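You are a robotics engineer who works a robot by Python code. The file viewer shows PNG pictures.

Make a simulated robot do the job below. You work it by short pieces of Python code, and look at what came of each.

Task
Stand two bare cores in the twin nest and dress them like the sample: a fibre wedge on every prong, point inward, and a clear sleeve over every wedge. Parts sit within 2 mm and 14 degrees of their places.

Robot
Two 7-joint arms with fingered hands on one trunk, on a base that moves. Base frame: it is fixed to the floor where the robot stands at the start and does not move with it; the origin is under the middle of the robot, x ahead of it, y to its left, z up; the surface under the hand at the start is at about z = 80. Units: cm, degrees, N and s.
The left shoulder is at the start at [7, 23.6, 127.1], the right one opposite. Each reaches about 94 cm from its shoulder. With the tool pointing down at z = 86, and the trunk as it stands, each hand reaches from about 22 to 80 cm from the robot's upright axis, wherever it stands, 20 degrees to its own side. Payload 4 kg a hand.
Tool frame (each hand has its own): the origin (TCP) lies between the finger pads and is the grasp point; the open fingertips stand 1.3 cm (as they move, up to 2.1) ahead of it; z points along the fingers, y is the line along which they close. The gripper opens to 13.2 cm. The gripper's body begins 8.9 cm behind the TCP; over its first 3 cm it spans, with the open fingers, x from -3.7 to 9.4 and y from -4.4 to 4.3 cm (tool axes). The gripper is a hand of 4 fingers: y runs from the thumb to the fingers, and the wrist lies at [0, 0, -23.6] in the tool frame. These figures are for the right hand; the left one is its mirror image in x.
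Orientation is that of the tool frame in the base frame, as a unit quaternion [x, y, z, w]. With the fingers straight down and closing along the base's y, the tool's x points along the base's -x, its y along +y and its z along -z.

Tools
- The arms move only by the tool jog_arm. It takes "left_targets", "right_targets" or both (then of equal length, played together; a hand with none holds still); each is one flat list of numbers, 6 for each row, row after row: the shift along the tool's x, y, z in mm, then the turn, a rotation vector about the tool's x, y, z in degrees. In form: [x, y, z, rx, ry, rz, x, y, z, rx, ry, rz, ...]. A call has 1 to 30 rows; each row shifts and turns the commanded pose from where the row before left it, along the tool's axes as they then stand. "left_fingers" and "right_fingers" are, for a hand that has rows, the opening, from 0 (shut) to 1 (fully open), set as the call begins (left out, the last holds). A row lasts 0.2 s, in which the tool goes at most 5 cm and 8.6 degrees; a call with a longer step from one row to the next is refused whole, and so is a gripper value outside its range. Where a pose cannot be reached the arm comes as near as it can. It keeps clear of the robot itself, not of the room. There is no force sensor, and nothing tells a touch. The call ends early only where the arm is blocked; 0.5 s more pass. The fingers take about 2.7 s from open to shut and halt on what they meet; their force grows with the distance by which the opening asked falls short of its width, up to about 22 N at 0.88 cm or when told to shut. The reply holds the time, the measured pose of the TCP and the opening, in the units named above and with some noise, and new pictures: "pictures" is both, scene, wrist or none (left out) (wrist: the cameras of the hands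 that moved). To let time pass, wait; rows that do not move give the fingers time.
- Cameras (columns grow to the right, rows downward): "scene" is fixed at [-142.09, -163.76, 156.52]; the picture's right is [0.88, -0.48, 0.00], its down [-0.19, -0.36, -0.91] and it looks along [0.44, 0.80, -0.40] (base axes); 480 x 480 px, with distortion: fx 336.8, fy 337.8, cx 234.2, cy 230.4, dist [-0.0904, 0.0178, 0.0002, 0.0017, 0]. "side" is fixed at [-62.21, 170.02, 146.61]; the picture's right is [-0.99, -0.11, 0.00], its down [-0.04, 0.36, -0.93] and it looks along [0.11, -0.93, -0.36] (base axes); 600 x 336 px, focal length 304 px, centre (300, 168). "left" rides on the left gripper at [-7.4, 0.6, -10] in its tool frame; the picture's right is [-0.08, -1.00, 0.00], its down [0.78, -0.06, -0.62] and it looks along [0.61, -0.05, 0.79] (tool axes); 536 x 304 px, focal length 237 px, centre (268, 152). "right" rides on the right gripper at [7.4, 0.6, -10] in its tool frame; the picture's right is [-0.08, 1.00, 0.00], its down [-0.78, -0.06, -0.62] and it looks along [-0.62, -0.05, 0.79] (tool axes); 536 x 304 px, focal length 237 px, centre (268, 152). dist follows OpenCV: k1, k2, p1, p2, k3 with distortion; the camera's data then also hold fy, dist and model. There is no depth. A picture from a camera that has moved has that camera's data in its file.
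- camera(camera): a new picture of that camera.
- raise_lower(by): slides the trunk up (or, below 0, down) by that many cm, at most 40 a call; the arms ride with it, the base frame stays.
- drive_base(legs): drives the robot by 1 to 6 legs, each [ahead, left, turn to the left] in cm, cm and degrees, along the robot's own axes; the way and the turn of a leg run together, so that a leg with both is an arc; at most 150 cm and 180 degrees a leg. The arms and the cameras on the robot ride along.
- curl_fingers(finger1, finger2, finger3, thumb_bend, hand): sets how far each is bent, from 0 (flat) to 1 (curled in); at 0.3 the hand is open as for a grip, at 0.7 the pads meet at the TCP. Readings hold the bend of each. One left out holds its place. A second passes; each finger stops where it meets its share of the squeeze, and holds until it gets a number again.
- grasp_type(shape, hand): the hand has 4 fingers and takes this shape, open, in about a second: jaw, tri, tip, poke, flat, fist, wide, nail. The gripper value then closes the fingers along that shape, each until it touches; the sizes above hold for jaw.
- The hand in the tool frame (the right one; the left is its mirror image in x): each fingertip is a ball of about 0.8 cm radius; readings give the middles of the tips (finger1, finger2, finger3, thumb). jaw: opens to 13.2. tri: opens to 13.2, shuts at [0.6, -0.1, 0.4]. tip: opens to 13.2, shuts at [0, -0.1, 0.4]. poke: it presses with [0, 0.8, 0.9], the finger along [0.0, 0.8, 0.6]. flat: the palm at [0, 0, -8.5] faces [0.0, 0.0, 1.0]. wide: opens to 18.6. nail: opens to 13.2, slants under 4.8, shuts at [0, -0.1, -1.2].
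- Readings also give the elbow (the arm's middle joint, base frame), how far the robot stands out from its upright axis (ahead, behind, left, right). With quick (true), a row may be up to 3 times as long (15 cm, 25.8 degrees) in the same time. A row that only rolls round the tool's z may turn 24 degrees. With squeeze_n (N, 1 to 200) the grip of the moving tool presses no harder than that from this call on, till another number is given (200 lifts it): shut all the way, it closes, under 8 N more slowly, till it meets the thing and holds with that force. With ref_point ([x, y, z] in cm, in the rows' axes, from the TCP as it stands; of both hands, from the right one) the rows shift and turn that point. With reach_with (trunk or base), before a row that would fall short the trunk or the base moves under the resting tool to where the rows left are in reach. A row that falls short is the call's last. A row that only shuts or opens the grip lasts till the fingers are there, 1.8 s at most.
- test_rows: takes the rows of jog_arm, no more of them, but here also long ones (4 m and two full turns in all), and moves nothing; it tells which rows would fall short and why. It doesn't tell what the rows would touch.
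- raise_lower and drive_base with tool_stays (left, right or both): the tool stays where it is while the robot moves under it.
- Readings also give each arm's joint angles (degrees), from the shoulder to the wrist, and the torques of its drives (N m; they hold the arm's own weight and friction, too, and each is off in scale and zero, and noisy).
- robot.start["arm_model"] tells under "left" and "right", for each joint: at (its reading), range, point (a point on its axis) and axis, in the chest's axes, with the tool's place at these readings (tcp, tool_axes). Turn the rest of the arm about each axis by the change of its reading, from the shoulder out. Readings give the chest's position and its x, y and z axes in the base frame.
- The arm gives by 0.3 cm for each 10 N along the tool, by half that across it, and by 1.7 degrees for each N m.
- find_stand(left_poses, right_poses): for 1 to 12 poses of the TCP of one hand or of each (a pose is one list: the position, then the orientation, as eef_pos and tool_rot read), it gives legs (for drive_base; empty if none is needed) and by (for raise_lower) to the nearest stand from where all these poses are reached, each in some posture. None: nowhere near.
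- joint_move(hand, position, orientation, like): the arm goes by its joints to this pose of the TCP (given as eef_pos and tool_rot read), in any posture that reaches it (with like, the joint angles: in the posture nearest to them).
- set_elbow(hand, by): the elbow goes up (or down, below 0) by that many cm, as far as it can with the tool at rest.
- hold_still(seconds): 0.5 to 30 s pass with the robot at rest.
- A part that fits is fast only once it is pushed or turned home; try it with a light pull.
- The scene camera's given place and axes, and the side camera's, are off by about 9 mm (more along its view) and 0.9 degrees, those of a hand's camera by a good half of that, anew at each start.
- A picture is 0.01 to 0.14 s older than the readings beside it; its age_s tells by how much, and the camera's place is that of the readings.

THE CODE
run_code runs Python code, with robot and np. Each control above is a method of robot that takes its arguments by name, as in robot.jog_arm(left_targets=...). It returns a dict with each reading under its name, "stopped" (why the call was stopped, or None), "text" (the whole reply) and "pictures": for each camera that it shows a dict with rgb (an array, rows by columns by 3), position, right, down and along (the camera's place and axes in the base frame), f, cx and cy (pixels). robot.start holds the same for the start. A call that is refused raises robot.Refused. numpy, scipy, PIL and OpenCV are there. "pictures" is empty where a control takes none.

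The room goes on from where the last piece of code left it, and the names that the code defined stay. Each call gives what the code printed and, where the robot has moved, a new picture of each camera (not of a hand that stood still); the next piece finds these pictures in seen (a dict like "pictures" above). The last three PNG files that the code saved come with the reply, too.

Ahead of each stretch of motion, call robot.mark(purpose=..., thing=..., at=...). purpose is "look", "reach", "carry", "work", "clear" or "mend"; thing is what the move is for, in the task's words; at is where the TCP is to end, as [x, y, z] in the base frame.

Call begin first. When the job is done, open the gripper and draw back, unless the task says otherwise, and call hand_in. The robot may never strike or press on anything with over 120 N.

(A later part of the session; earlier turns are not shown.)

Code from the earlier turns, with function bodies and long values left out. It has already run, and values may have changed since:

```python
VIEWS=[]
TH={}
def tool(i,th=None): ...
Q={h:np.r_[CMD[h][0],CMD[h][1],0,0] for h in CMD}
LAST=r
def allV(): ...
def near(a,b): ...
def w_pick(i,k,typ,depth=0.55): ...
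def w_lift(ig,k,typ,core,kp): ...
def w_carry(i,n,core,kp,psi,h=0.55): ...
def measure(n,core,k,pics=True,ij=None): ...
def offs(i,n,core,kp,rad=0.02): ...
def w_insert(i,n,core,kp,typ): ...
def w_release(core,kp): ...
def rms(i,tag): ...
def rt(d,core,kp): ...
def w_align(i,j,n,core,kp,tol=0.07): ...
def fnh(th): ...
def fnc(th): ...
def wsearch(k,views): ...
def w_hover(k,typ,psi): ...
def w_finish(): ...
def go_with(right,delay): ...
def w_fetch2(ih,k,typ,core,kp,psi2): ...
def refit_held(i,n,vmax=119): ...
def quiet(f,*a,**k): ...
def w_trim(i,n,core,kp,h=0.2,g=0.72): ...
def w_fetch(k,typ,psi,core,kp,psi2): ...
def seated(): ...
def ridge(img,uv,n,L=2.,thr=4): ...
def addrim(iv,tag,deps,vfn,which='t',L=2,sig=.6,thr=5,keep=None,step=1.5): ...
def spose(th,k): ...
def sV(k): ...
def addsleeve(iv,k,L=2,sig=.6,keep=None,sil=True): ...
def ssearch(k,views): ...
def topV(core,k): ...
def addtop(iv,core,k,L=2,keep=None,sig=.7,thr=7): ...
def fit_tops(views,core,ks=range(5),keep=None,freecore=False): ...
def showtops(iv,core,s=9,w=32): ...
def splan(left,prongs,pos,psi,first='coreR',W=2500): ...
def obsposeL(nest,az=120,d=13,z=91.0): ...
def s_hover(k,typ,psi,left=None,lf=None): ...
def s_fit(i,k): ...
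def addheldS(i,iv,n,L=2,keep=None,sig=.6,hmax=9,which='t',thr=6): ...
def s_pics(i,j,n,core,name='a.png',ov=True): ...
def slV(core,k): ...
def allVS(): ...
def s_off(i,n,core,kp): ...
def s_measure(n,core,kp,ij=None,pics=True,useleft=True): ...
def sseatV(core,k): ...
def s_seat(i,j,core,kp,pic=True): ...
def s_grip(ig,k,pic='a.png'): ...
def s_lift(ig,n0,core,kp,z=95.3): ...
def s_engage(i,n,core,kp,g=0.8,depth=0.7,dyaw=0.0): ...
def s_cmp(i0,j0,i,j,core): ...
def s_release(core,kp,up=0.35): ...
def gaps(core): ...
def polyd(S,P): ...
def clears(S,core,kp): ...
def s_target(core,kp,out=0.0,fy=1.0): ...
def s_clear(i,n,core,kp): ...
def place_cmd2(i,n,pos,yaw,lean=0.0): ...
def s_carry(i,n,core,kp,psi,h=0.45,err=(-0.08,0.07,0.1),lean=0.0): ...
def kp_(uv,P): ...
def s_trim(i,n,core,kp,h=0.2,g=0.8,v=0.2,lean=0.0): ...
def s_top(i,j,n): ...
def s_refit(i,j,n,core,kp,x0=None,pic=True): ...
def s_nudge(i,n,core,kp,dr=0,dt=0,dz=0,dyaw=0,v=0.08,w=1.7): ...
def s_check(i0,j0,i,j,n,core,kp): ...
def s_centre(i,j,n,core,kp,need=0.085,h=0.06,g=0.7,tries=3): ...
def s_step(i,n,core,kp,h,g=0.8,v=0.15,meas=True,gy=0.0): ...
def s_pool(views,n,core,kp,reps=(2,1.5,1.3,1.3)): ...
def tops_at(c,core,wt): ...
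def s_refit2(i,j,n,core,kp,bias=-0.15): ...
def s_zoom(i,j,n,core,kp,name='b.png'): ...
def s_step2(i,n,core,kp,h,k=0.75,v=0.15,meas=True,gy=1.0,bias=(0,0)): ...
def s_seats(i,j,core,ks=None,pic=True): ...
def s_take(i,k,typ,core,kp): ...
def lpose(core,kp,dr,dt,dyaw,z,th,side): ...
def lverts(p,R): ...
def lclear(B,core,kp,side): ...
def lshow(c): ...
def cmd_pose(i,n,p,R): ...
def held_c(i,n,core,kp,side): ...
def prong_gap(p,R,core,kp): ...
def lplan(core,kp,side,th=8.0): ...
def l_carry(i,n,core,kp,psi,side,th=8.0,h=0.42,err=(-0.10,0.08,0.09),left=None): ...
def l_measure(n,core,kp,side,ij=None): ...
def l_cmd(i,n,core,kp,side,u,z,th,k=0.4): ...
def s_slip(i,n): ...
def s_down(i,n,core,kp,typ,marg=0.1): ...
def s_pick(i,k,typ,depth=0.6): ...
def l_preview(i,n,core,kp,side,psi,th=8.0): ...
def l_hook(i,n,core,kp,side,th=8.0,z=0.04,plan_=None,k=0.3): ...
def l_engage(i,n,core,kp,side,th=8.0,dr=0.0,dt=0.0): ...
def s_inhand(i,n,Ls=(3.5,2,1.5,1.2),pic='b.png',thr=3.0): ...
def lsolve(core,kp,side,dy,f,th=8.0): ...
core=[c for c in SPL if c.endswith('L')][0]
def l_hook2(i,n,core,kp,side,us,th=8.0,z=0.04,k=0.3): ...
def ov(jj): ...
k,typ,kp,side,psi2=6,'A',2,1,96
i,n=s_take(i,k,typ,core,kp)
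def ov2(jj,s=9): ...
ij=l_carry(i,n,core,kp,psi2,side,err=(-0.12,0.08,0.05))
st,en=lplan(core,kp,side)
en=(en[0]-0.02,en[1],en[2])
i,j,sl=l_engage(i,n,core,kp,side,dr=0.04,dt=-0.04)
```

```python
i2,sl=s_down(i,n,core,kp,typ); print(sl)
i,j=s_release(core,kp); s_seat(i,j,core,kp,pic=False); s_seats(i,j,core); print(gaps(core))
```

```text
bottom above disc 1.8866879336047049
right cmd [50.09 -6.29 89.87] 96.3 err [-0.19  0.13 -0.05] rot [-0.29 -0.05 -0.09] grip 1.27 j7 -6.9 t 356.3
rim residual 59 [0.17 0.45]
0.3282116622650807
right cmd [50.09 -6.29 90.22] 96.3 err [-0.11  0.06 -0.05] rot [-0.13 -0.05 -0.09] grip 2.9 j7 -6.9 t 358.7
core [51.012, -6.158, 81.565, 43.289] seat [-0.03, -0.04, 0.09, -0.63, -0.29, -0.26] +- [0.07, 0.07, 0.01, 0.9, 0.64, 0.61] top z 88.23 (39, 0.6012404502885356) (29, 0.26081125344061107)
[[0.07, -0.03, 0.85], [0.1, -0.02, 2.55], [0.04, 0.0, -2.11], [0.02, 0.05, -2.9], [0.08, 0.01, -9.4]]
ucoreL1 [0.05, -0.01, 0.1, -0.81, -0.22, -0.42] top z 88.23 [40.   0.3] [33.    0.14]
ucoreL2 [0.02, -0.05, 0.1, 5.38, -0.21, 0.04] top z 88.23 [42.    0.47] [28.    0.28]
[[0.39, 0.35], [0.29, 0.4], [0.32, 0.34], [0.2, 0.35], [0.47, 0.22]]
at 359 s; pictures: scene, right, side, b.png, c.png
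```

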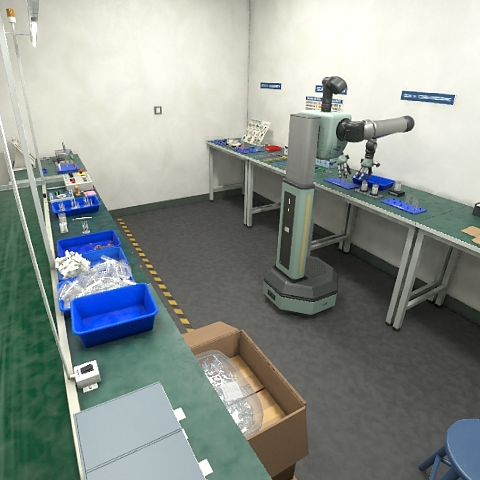

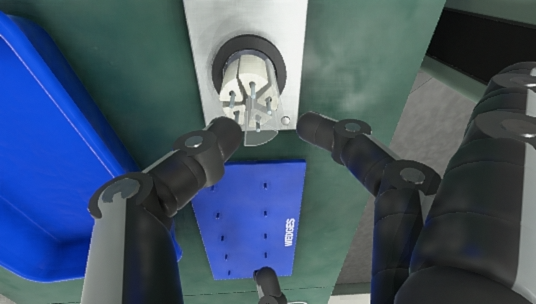

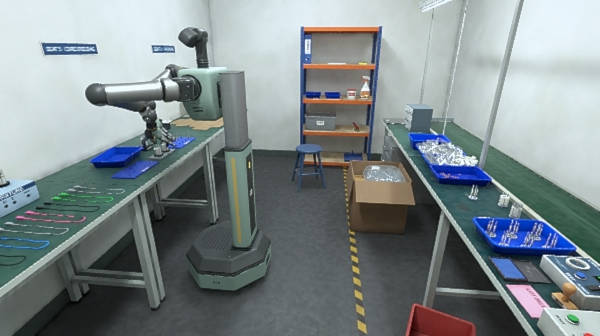

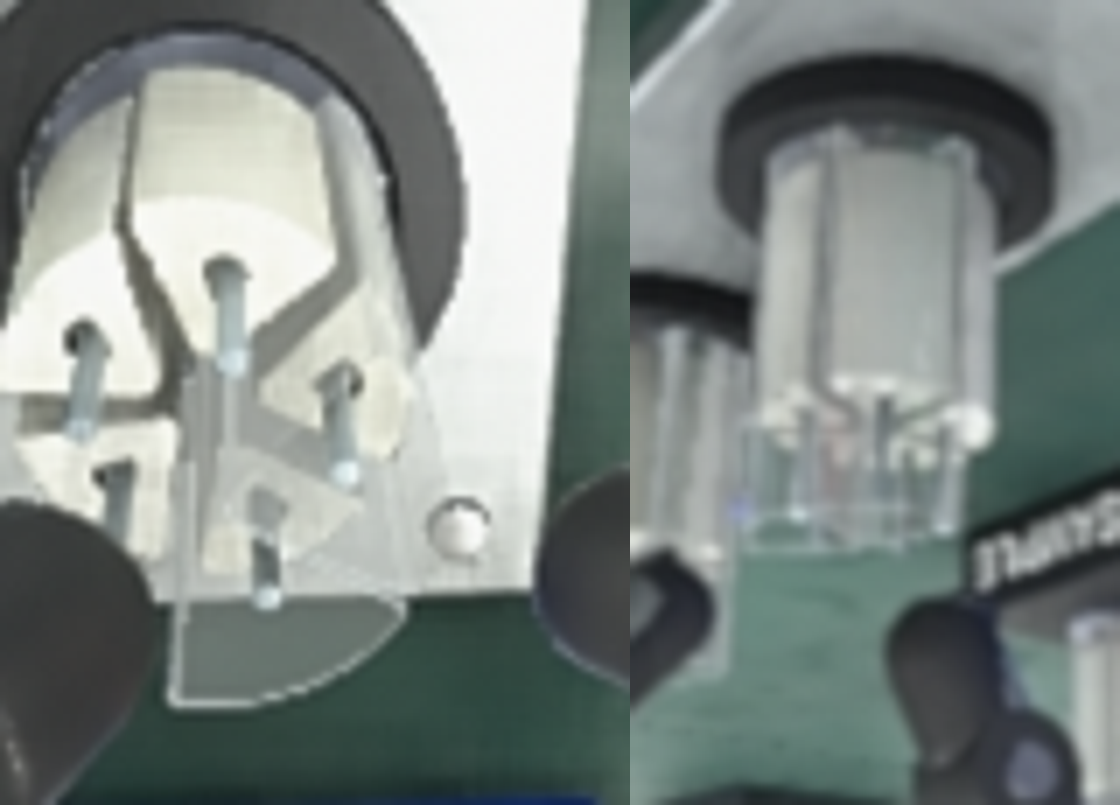

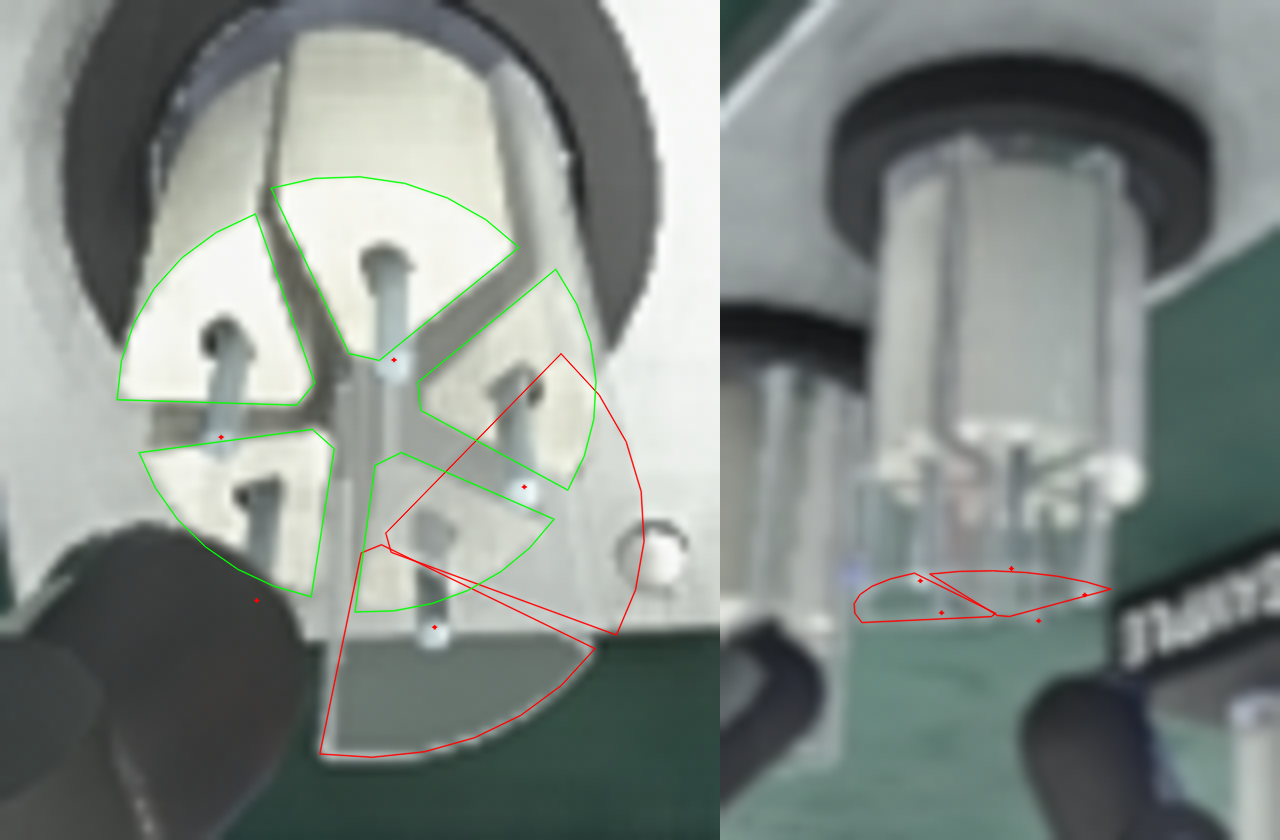

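```python
k,typ,kp,side,psi2=8,'B',4,1,60
i=s_hover(k,typ,64)
```

```text
right cmd [ 56.66 -43.14  89.4 ] 64.0 err [-0.15  0.08 -0.02] rot [ 0.04 -0.18  0.19] grip 2.9 j7 -33.9 t 362.7
s 8 [ 56.61 -43.16 335.14] (58, 0.20602320095740861) (105, 0.4749177669264772)
284 right cmd [ 0.01 -0.02  0.01] read [ 0.16 -0.1   0.03] campl [ 0.1  -0.08 -0.  ] rot [ 0.06 -0.21  0.18]
at 363 s; pictures: scene, right, side, a.png
```

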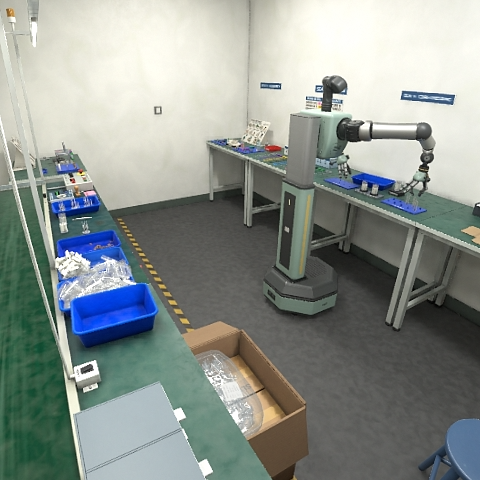

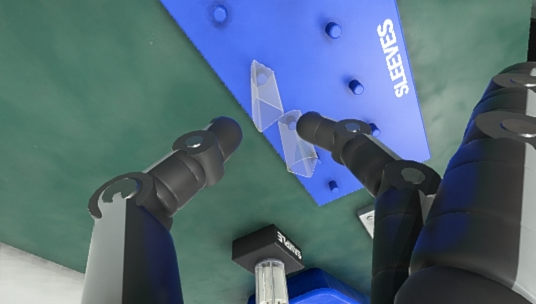

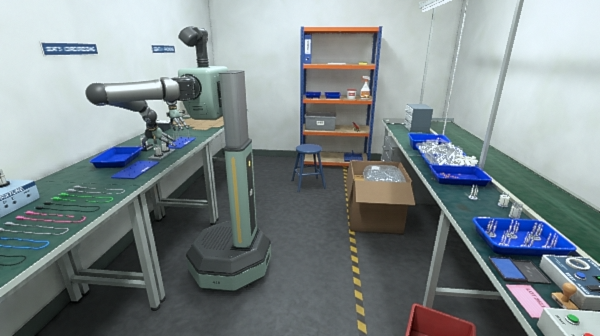

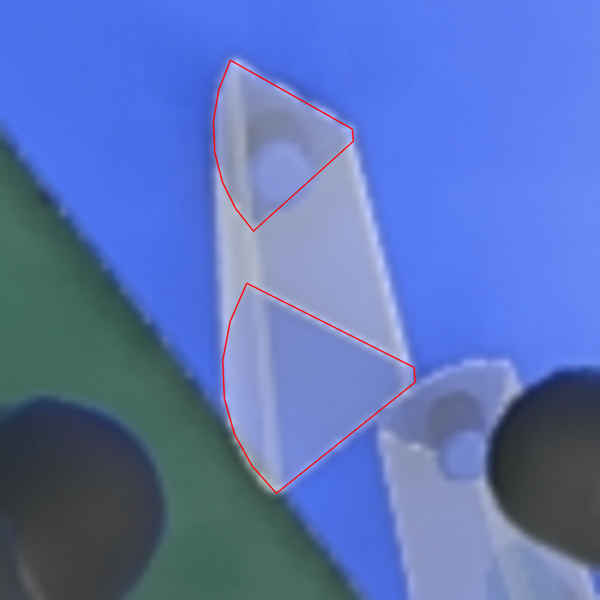

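```python
print(np.round(LAST['right_fingertips'],2).tolist(), TH['s7'], TH['s4'])
i,n=s_take(i,k,typ,core,kp); print(n,np.round(TH[n],2))
```

```text
[[2.29, 9.97, -1.02], [0.03, 2.18, 0.52], [-2.33, 10.15, -1.08], [-0.03, -2.33, 0.28]] [ 56.53 -38.14 266.45] [ 50.76 -48.33  56.08]
right cmd [ 56.52 -43.09  87.18] 64.9 err [ 0.    0.09 -0.06] rot [ 0.04 -0.05  0.2 ] grip 2.9 j7 -34.5 t 363.7
right cmd [ 56.52 -43.09  87.18] 64.9 err [-0.02  0.1  -0.05] rot [ 0.03 -0.05  0.04] grip 1.56 j7 -34.5 t 365.0
[-0.01, 1.53, 0.48] [-0.03, -1.84, 0.49] None
285 right cmd [-0.01  0.01 -0.04] read [ 0.   -0.09  0.01] campl [ 0.06 -0.2  -0.08] rot [ 0.08 -0.1   0.11]
expected [-0.025, -0.597, -6.394, -89.925, -4.102, -0.027]
in hand h39_ [-0.095, -0.522, -6.35, -91.732, -4.104, 0.409] +- [0.016, 0.008, 0.03, 0.422, 0.086, 0.157] (62, 0.323077666520323) (127, 0.3762921138115688)
right cmd [ 56.52 -43.09  95.3 ] 64.9 err [-0.16  0.21  0.07] rot [ 0.16 -0.25  0.04] grip 1.56 j7 -34.7 t 366.6
in hand h40_ [-0.091, -0.574, -6.326, -91.984, -4.824, 0.378] +- [0.016, 0.008, 0.027, 0.414, 0.085, 0.152] (64, 0.293154588555051) (128, 0.38531459276787944)
in hand h40_ [-0.082, -0.577, -6.35, -92.088, -4.84, 0.466] +- [0.012, 0.007, 0.004, 0.421, 0.086, 0.125] (63, 0.3293225281803797) (128, 0.377281011065545)
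h40_ [ -0.08  -0.58  -6.35 -92.09  -4.84   0.47]
at 367 s; pictures: scene, right, side, b.png
```

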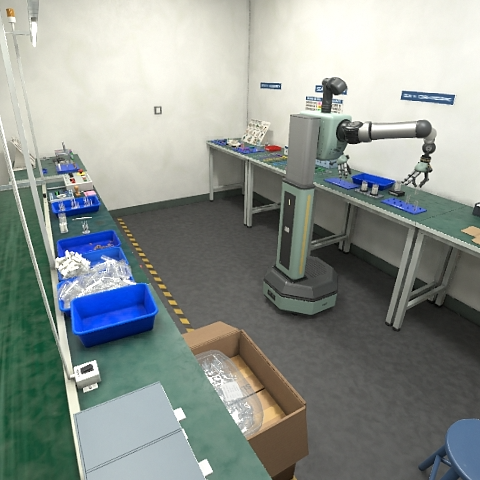

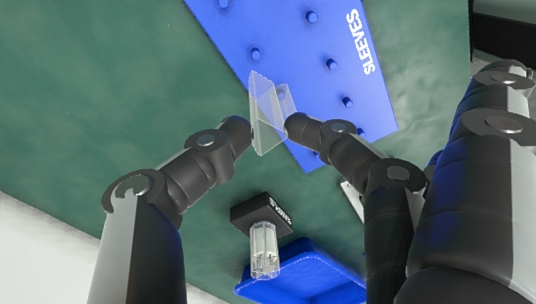

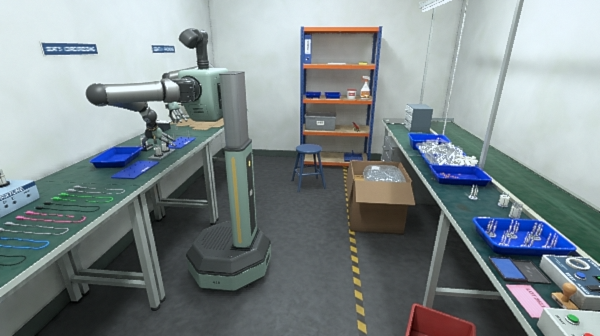

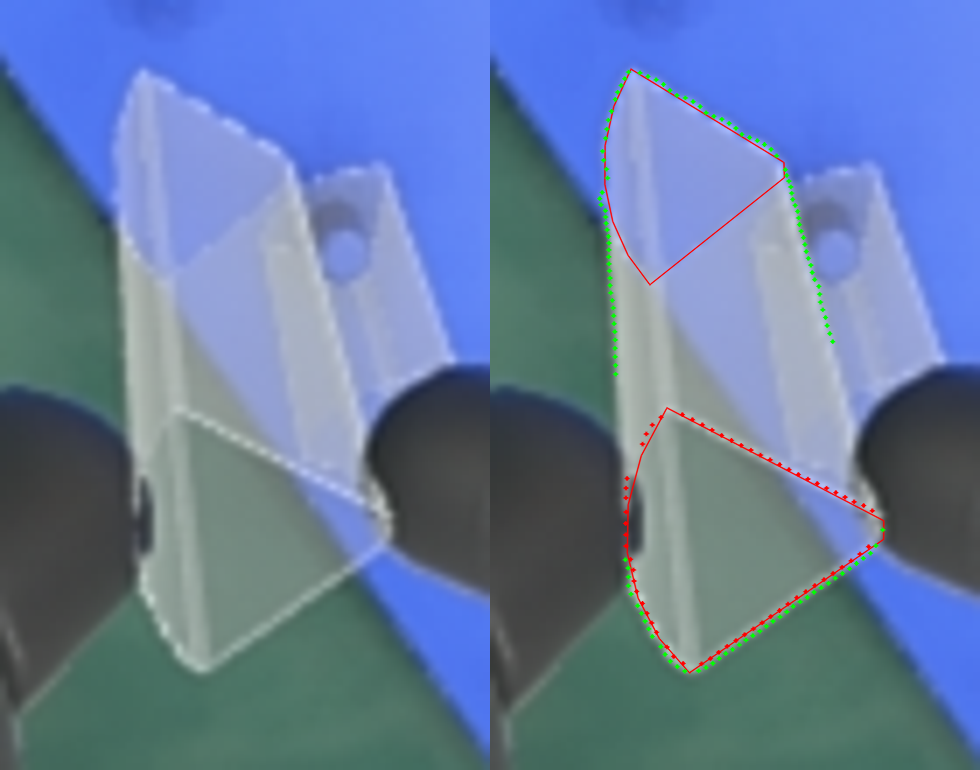

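```python
l_preview(i,n,core,kp,side,psi2)
```

```text
[ 0.08  0.01 -9.4 ] [51.01 -6.16 81.56 43.29]
[ 0.15  0.11 -2.82] [-0.1   0.01 -1.41]
{'low': [0.1, 0.25], 'arc': [0.21, 0.22, 0.23, 0.24, 0.25, 0.25, 0.27], 'third': [0.05, -0.11], 'nlow': [0.12, 0.22], 'nthird': [0.3, 0.3], 'zlow': -0.13, 'zthird': 0.12}
prong 0.06
{'low': [0.14, 0.33], 'arc': [-0.07, -0.05, -0.03, 0.01, 0.05, 0.09, 0.13], 'third': [0.3, 0.11], 'nlow': [0.08, 0.14], 'nthird': [0.05, 0.09], 'zlow': -0.13, 'zthird': 0.12}
prong 0.29
[ 52.91  -6.52  92.49  61.65 -10.17   5.83] every row is in reach
at 367 s; pictures: scene, side
```

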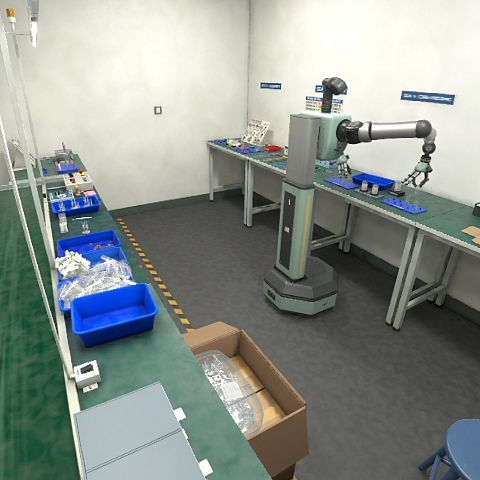

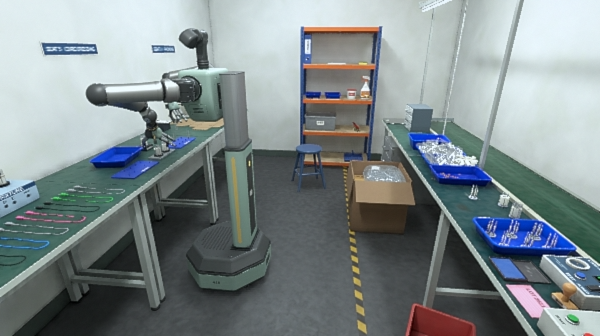

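```python
robot.mark(purpose='carry',thing='clear sleeve',at=[52.2,-6.8,89.6])
ij=l_carry(i,n,core,kp,psi2,side,err=(-0.12,0.08,0.03)); i,j=l_measure(n,core,kp,side,ij); print(gaps(core))
```

```text
right cmd [53.14 -6.4  92.97] 60.2 err [-0.17  0.21 -0.23] rot [-0.04  0.01  0.11] grip 1.56 j7 19.1 t 371.7
off [0.123, 0.115, 0.308] rt [0.051, 0.16] yaw 4.1 tilt [-3.0, 7.7] | hand [-0.08, -0.57, -6.35, -91.84, -4.81, 0.42] core [51.01, -6.155, 81.565, 42.962] top [0.07, 0.02, -10.4]
off [0.192, 0.102, 0.308] rt [0.118, 0.182] yaw 8.4 tilt [-3.0, 7.7] | hand [-0.08, -0.57, -6.35, -91.84, -4.81, 0.42] core [51.008, -6.155, 81.565, 42.949] top [0.07, 0.02, -10.48]
pose r,t [0.1  0.18] z 0.31 err [-0.11  0.17 -0.09] rim [61.    0.31]
{'low': [0.16, 0.35], 'arc': [0.19, 0.19, 0.19, 0.19, 0.19, 0.19, 0.22], 'third': [0.04, -0.16], 'nlow': [0.04, 0.11], 'nthird': [0.3, 0.31], 'zlow': 0.14, 'zthird': 0.39}
[[0.35, 0.41], [0.43, 0.35], [0.29, 0.39], [0.16, 0.35], [0.47, 0.2]]
at 372 s; pictures: scene, right, side, a.png, b.png
```

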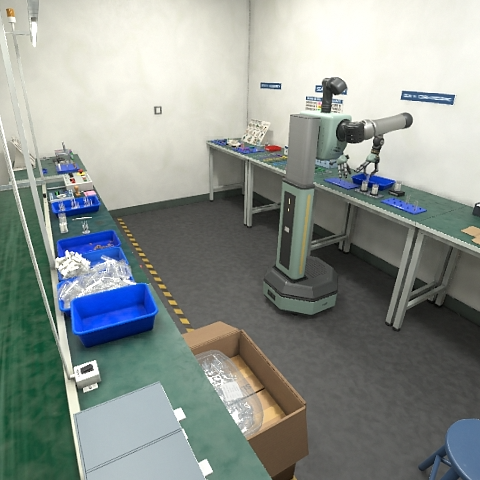

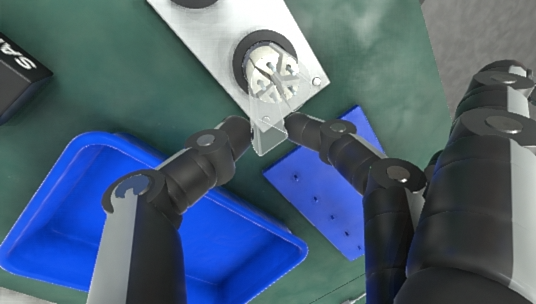

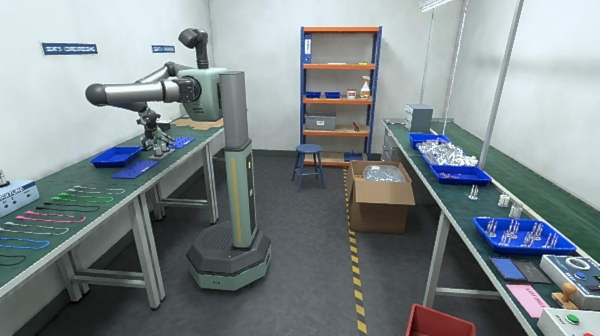

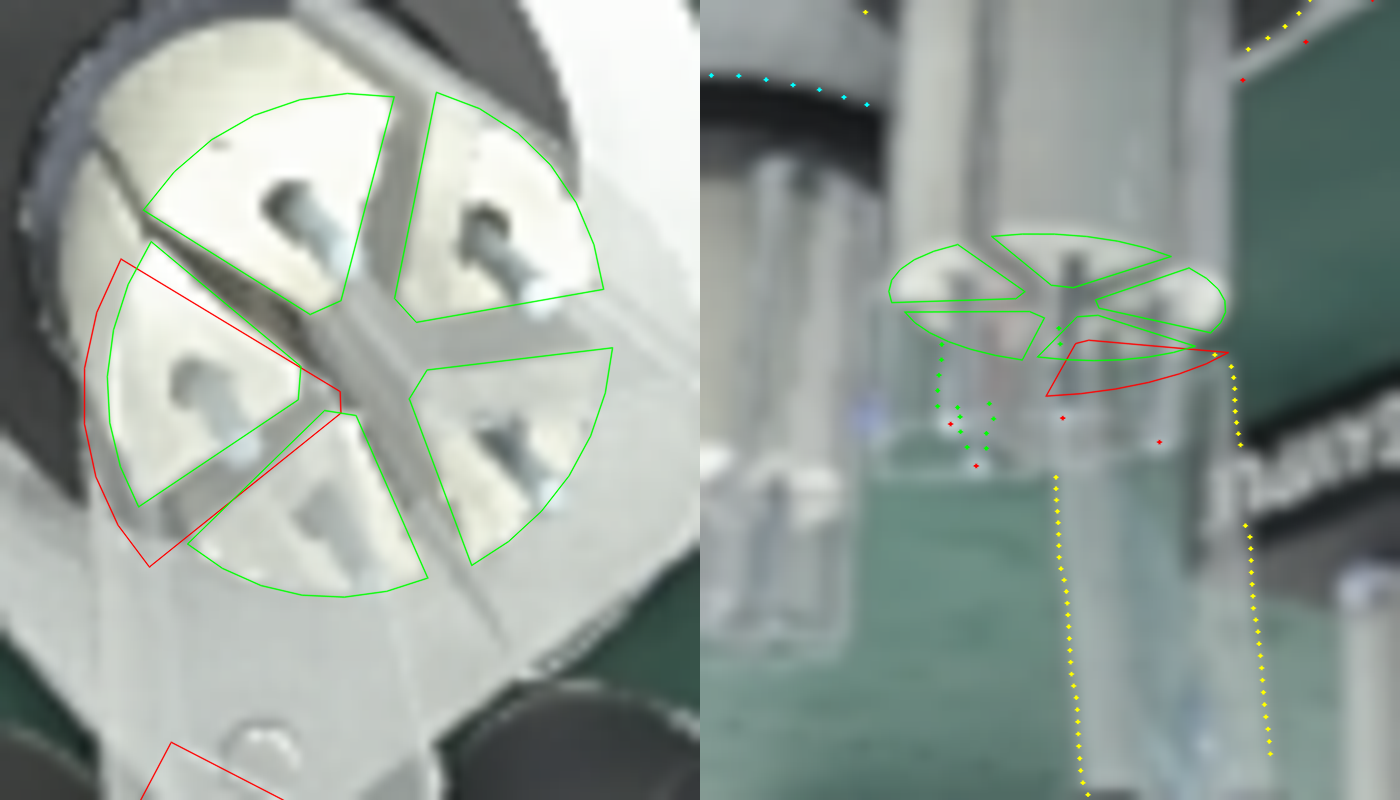

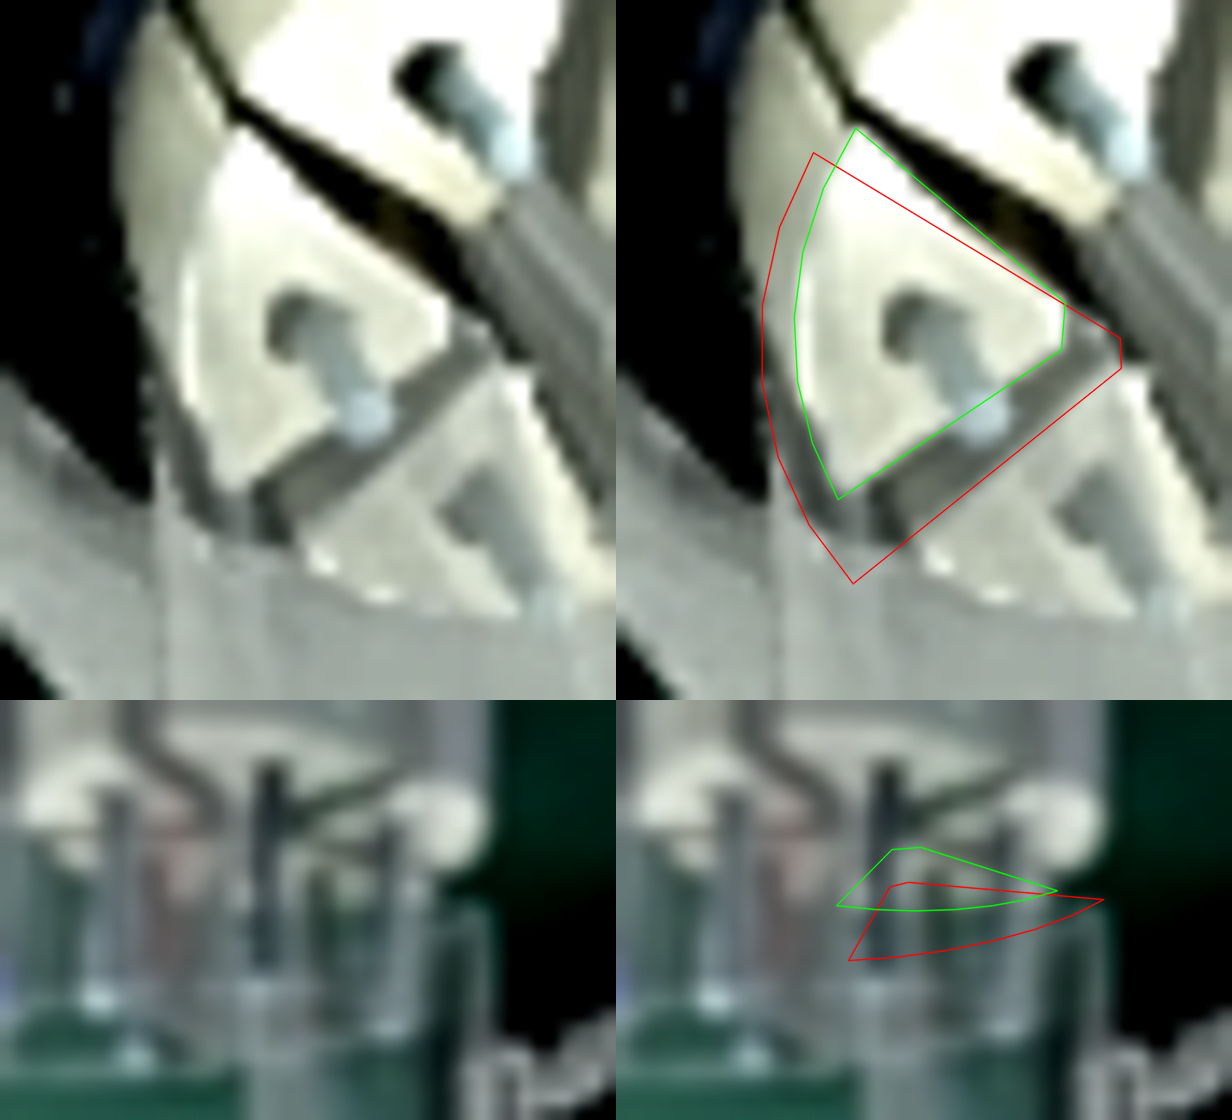

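```python
def l_cmd(i,n,core,kp,side,u,z,th,k=0.4):
    q=cmd_pose(i,n,*lpose(core,kp,*u,z,th,side)); q[3]=near(q[3],Q['right'][3])
    e=(tool(i)[0]-VIEWS[i]['q'][:3]); q[:3]+=k*(e-np.r_[-0.12,0.085,0.0]); return q
tn='t%s%d'%(core,kp); t0=TH[tn].copy()
cl=lambda u:lshow(lclear(lverts(*lpose(core,kp,*u,0.06,8,side)),core,kp,side))
st=lsolve(core,kp,side,-4,lambda c:[c['arc'][:5].min()-0.19,c['low'][1]-0.2]); print(np.round(st,3)); cl(st)
for w in ([0.05,0.0,-5],[0.02,0.0,-2],[0.0,0.0,0]):
    TH[tn]=np.array(w,float); print(w,gaps(core))
    pu=lsolve(core,kp,side,0,lambda c:[c['arc'][0]-0.055,c['nlow'][1]-0.14]); print(np.round(pu,3)); cl(pu)
    en=lsolve(core,kp,side,0,lambda c:[c['arc'][0]-0.1,c['third'][1]-c['nthird'][1]]); print(np.round(en,3)); cl(en)
TH[tn]=t0
```

```text
[ 0.14  0.06 -4.  ]
{'low': [0.05, 0.2], 'arc': [0.19, 0.21, 0.23, 0.25, 0.27, 0.28, 0.3], 'third': [0.09, -0.07], 'nlow': [0.15, 0.26], 'nthird': [0.25, 0.22], 'zlow': -0.11, 'zthird': 0.13}
[0.05, 0.0, -5] [[0.35, 0.41], [0.43, 0.35], [0.29, 0.39], [0.21, 0.27], [0.38, 0.25]]
[-0.03  0.01  0.  ]
{'low': [0.12, 0.24], 'arc': [0.05, 0.07, 0.08, 0.1, 0.13, 0.15, 0.17], 'third': [0.19, 0.07], 'nlow': [0.12, 0.14], 'nthird': [0.08, 0.14], 'zlow': -0.1, 'zthird': 0.14}
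[ 0.1  -0.13  0.  ]
{'low': [-0.07, 0.05], 'arc': [0.1, 0.15, 0.19, 0.23, 0.27, 0.31, 0.35], 'third': [0.23, 0.1], 'nlow': [0.31, 0.33], 'nthird': [0.04, 0.1], 'zlow': -0.1, 'zthird': 0.14}
[0.02, 0.0, -2] [[0.35, 0.41], [0.43, 0.35], [0.29, 0.39], [0.24, 0.22], [0.32, 0.26]]
[-0.08 -0.02  0.  ]
{'low': [0.13, 0.18], 'arc': [0.05, 0.06, 0.07, 0.09, 0.1, 0.11, 0.13], 'third': [0.2, 0.15], 'nlow': [0.12, 0.14], 'nthird': [0.02, 0.09], 'zlow': -0.1, 'zthird': 0.14}
[-0.03 -0.02  0.  ]
{'low': [0.11, 0.15], 'arc': [0.1, 0.11, 0.12, 0.14, 0.15, 0.16, 0.17], 'third': [0.17, 0.12], 'nlow': [0.15, 0.17], 'nthird': [0.05, 0.12], 'zlow': -0.1, 'zthird': 0.14}
[0.0, 0.0, 0] [[0.35, 0.41], [0.43, 0.35], [0.29, 0.39], [0.25, 0.19], [0.28, 0.26]]
[-0.11 -0.04  0.  ]
{'low': [0.14, 0.14], 'arc': [0.06, 0.06, 0.07, 0.07, 0.08, 0.09, 0.11], 'third': [0.2, 0.2], 'nlow': [0.12, 0.14], 'nthird': [-0.02, 0.05], 'zlow': -0.1, 'zthird': 0.14}
[-0.12  0.06  0.  ]
{'low': [0.23, 0.22], 'arc': [0.1, 0.08, 0.07, 0.07, 0.06, 0.06, 0.05], 'third': [0.13, 0.13], 'nlow': [0.04, 0.06], 'nthird': [0.06, 0.13], 'zlow': -0.1, 'zthird': 0.14}
at 372 s; pictures: none, as the robot has not moved
```

```python
st=(0.14,0.08,-3.5); pu=(-0.07,0.0,-1.0); en=(-0.03,-0.005,-1.5)
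i,j=l_hook2(i,n,core,kp,side,[st,pu,en],z=0.05); print(gaps(core))
```

```text
right cmd [52.92 -6.49 92.67] 61.0 err [-0.17  0.17 -0.13] rot [-0.23 -0.13  0.31] grip 1.56 j7 18.6 t 373.4
off [0.064, -0.068, -0.013] rt [0.089, -0.029] yaw 8.4 tilt [-3.0, 7.3] | hand [-0.08, -0.57, -6.35, -91.7, -4.8, 0.35] core [50.987, -6.156, 81.565, 43.312] top [0.02, -0.01, -9.96]
off [0.077, -0.067, -0.021] rt [0.099, -0.022] yaw 8.1 tilt [-3.0, 7.3] | hand [-0.08, -0.57, -6.35, -91.7, -4.8, 0.35] core [50.978, -6.16, 81.566, 43.49] top [0.02, -0.02, -9.48]
pose r,t [ 0.05 -0.02] z -0.02 err [-0.1   0.12 -0.11] rim [60.    0.32]
{'low': [0.02, 0.21], 'arc': [0.12, 0.15, 0.18, 0.21, 0.25, 0.28, 0.31], 'third': [0.17, -0.02], 'nlow': [0.22, 0.25], 'nthird': [0.08, 0.13], 'zlow': -0.19, 'zthird': 0.05}
[[0.38, 0.38], [0.43, 0.42], [0.29, 0.37], [0.12, 0.26], [0.46, 0.24]]
at 373 s; pictures: scene, right, side, a.png, b.png
```

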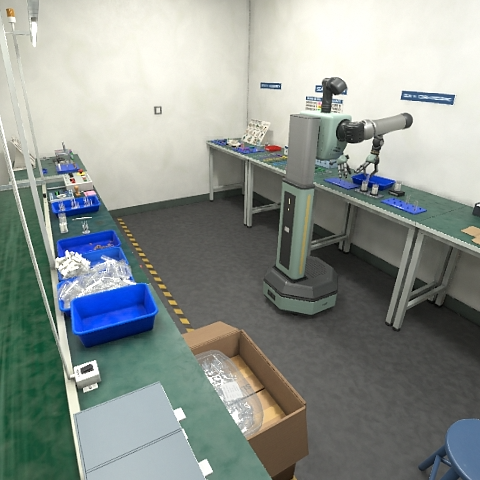

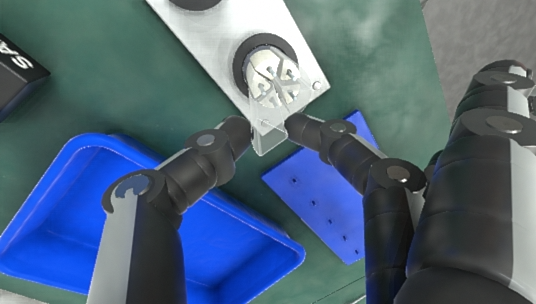

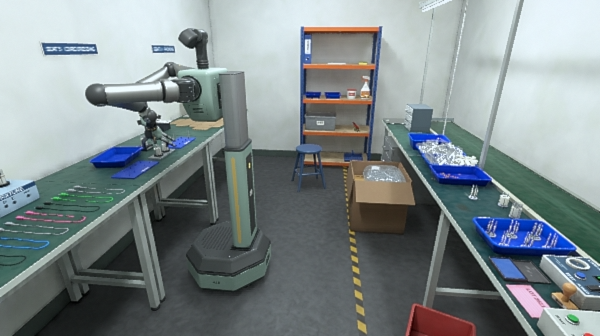

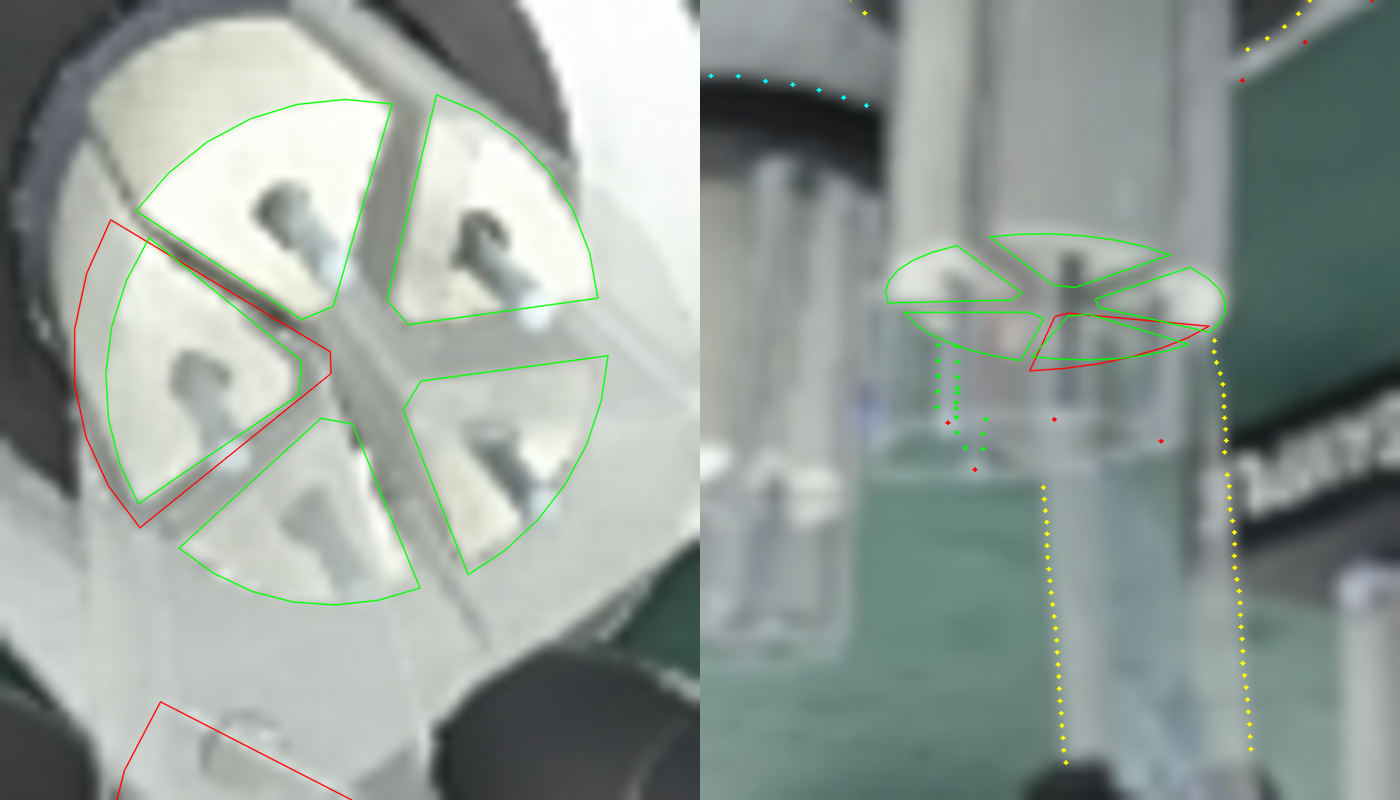

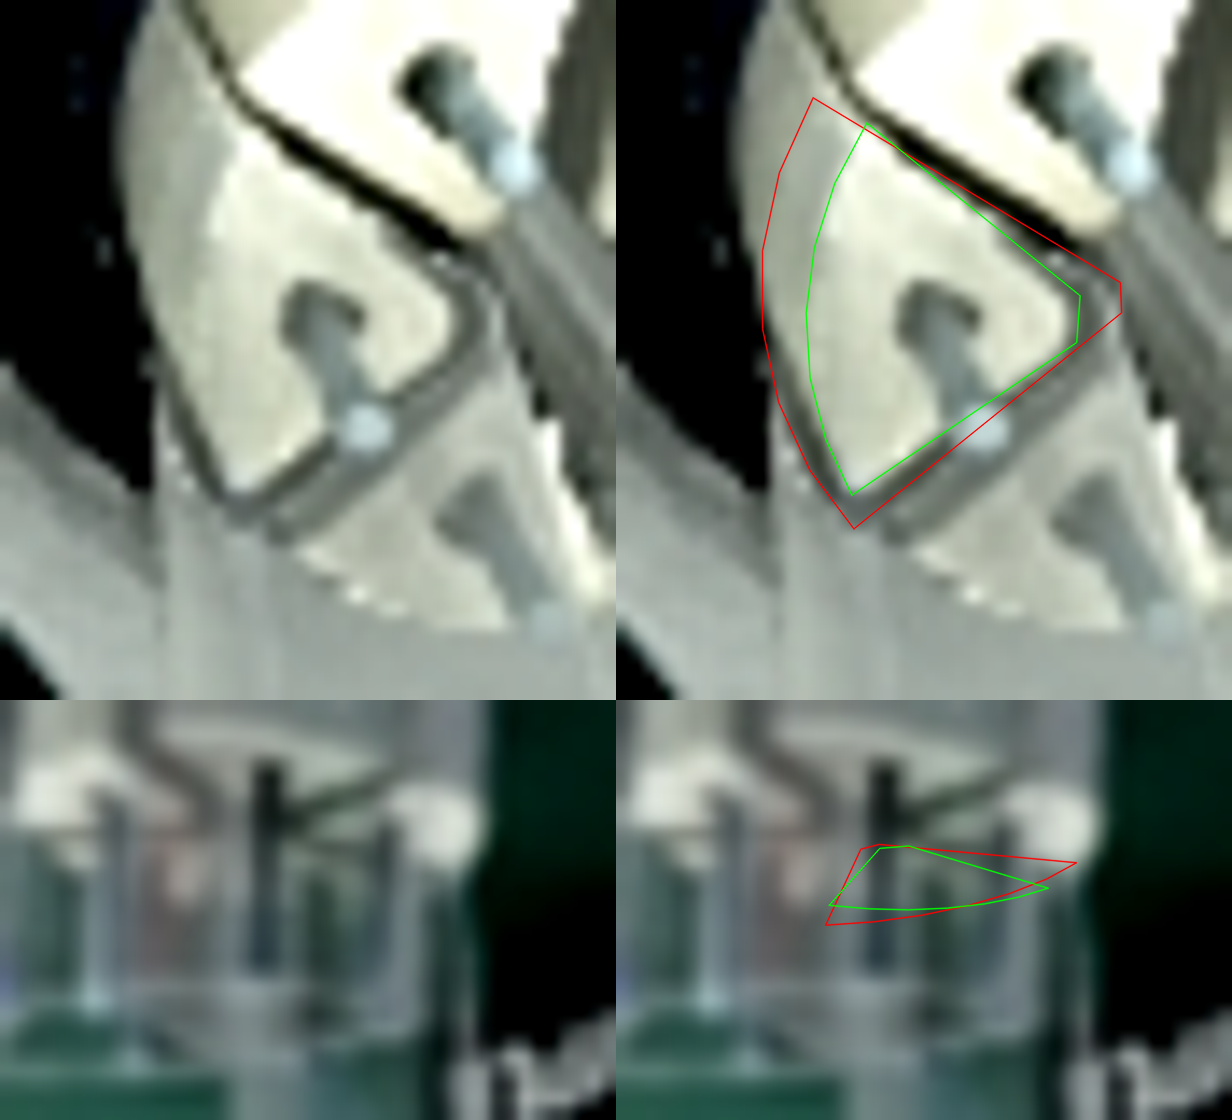

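```python
ij=s_nudge(i,n,core,kp,dr=-0.18,dt=0.03,dz=0.03,dyaw=2.0,v=0.08)
i,j=l_measure(n,core,kp,side,ij); print(gaps(core))
```

```text
right cmd [52.76 -6.35 92.7 ] 63.0 err [-0.18  0.07 -0.05] rot [-0.28  0.   -0.08] grip 1.56 j7 17.5 t 374.3
off [-0.134, 0.169, 0.073] rt [-0.199, 0.084] yaw 3.0 tilt [-3.2, 7.3] | hand [-0.07, -0.57, -6.35, -91.55, -4.79, 0.3] core [50.982, -6.164, 81.565, 43.315] top [0.05, -0.08, -6.27]
off [-0.131, 0.163, 0.066] rt [-0.193, 0.08] yaw 2.9 tilt [-3.2, 7.3] | hand [-0.07, -0.57, -6.35, -91.55, -4.79, 0.3] core [50.983, -6.163, 81.565, 43.322] top [0.04, -0.1, -0.93]
pose r,t [-0.17  0.04] z 0.07 err [-0.1   0.16 -0.06] rim [61.    0.34]
{'low': [0.34, 0.36], 'arc': [0.04, 0.01, -0.02, -0.04, -0.05, -0.05, -0.06], 'third': [0.13, 0.1], 'nlow': [0.04, 0.07], 'nthird': [-0.01, 0.06], 'zlow': -0.1, 'zthird': 0.14}
[[0.28, 0.32], [0.42, 0.4], [0.28, 0.37], [0.16, 0.12], [0.44, 0.38]]
at 374 s; pictures: scene, side, a.png, b.png
```

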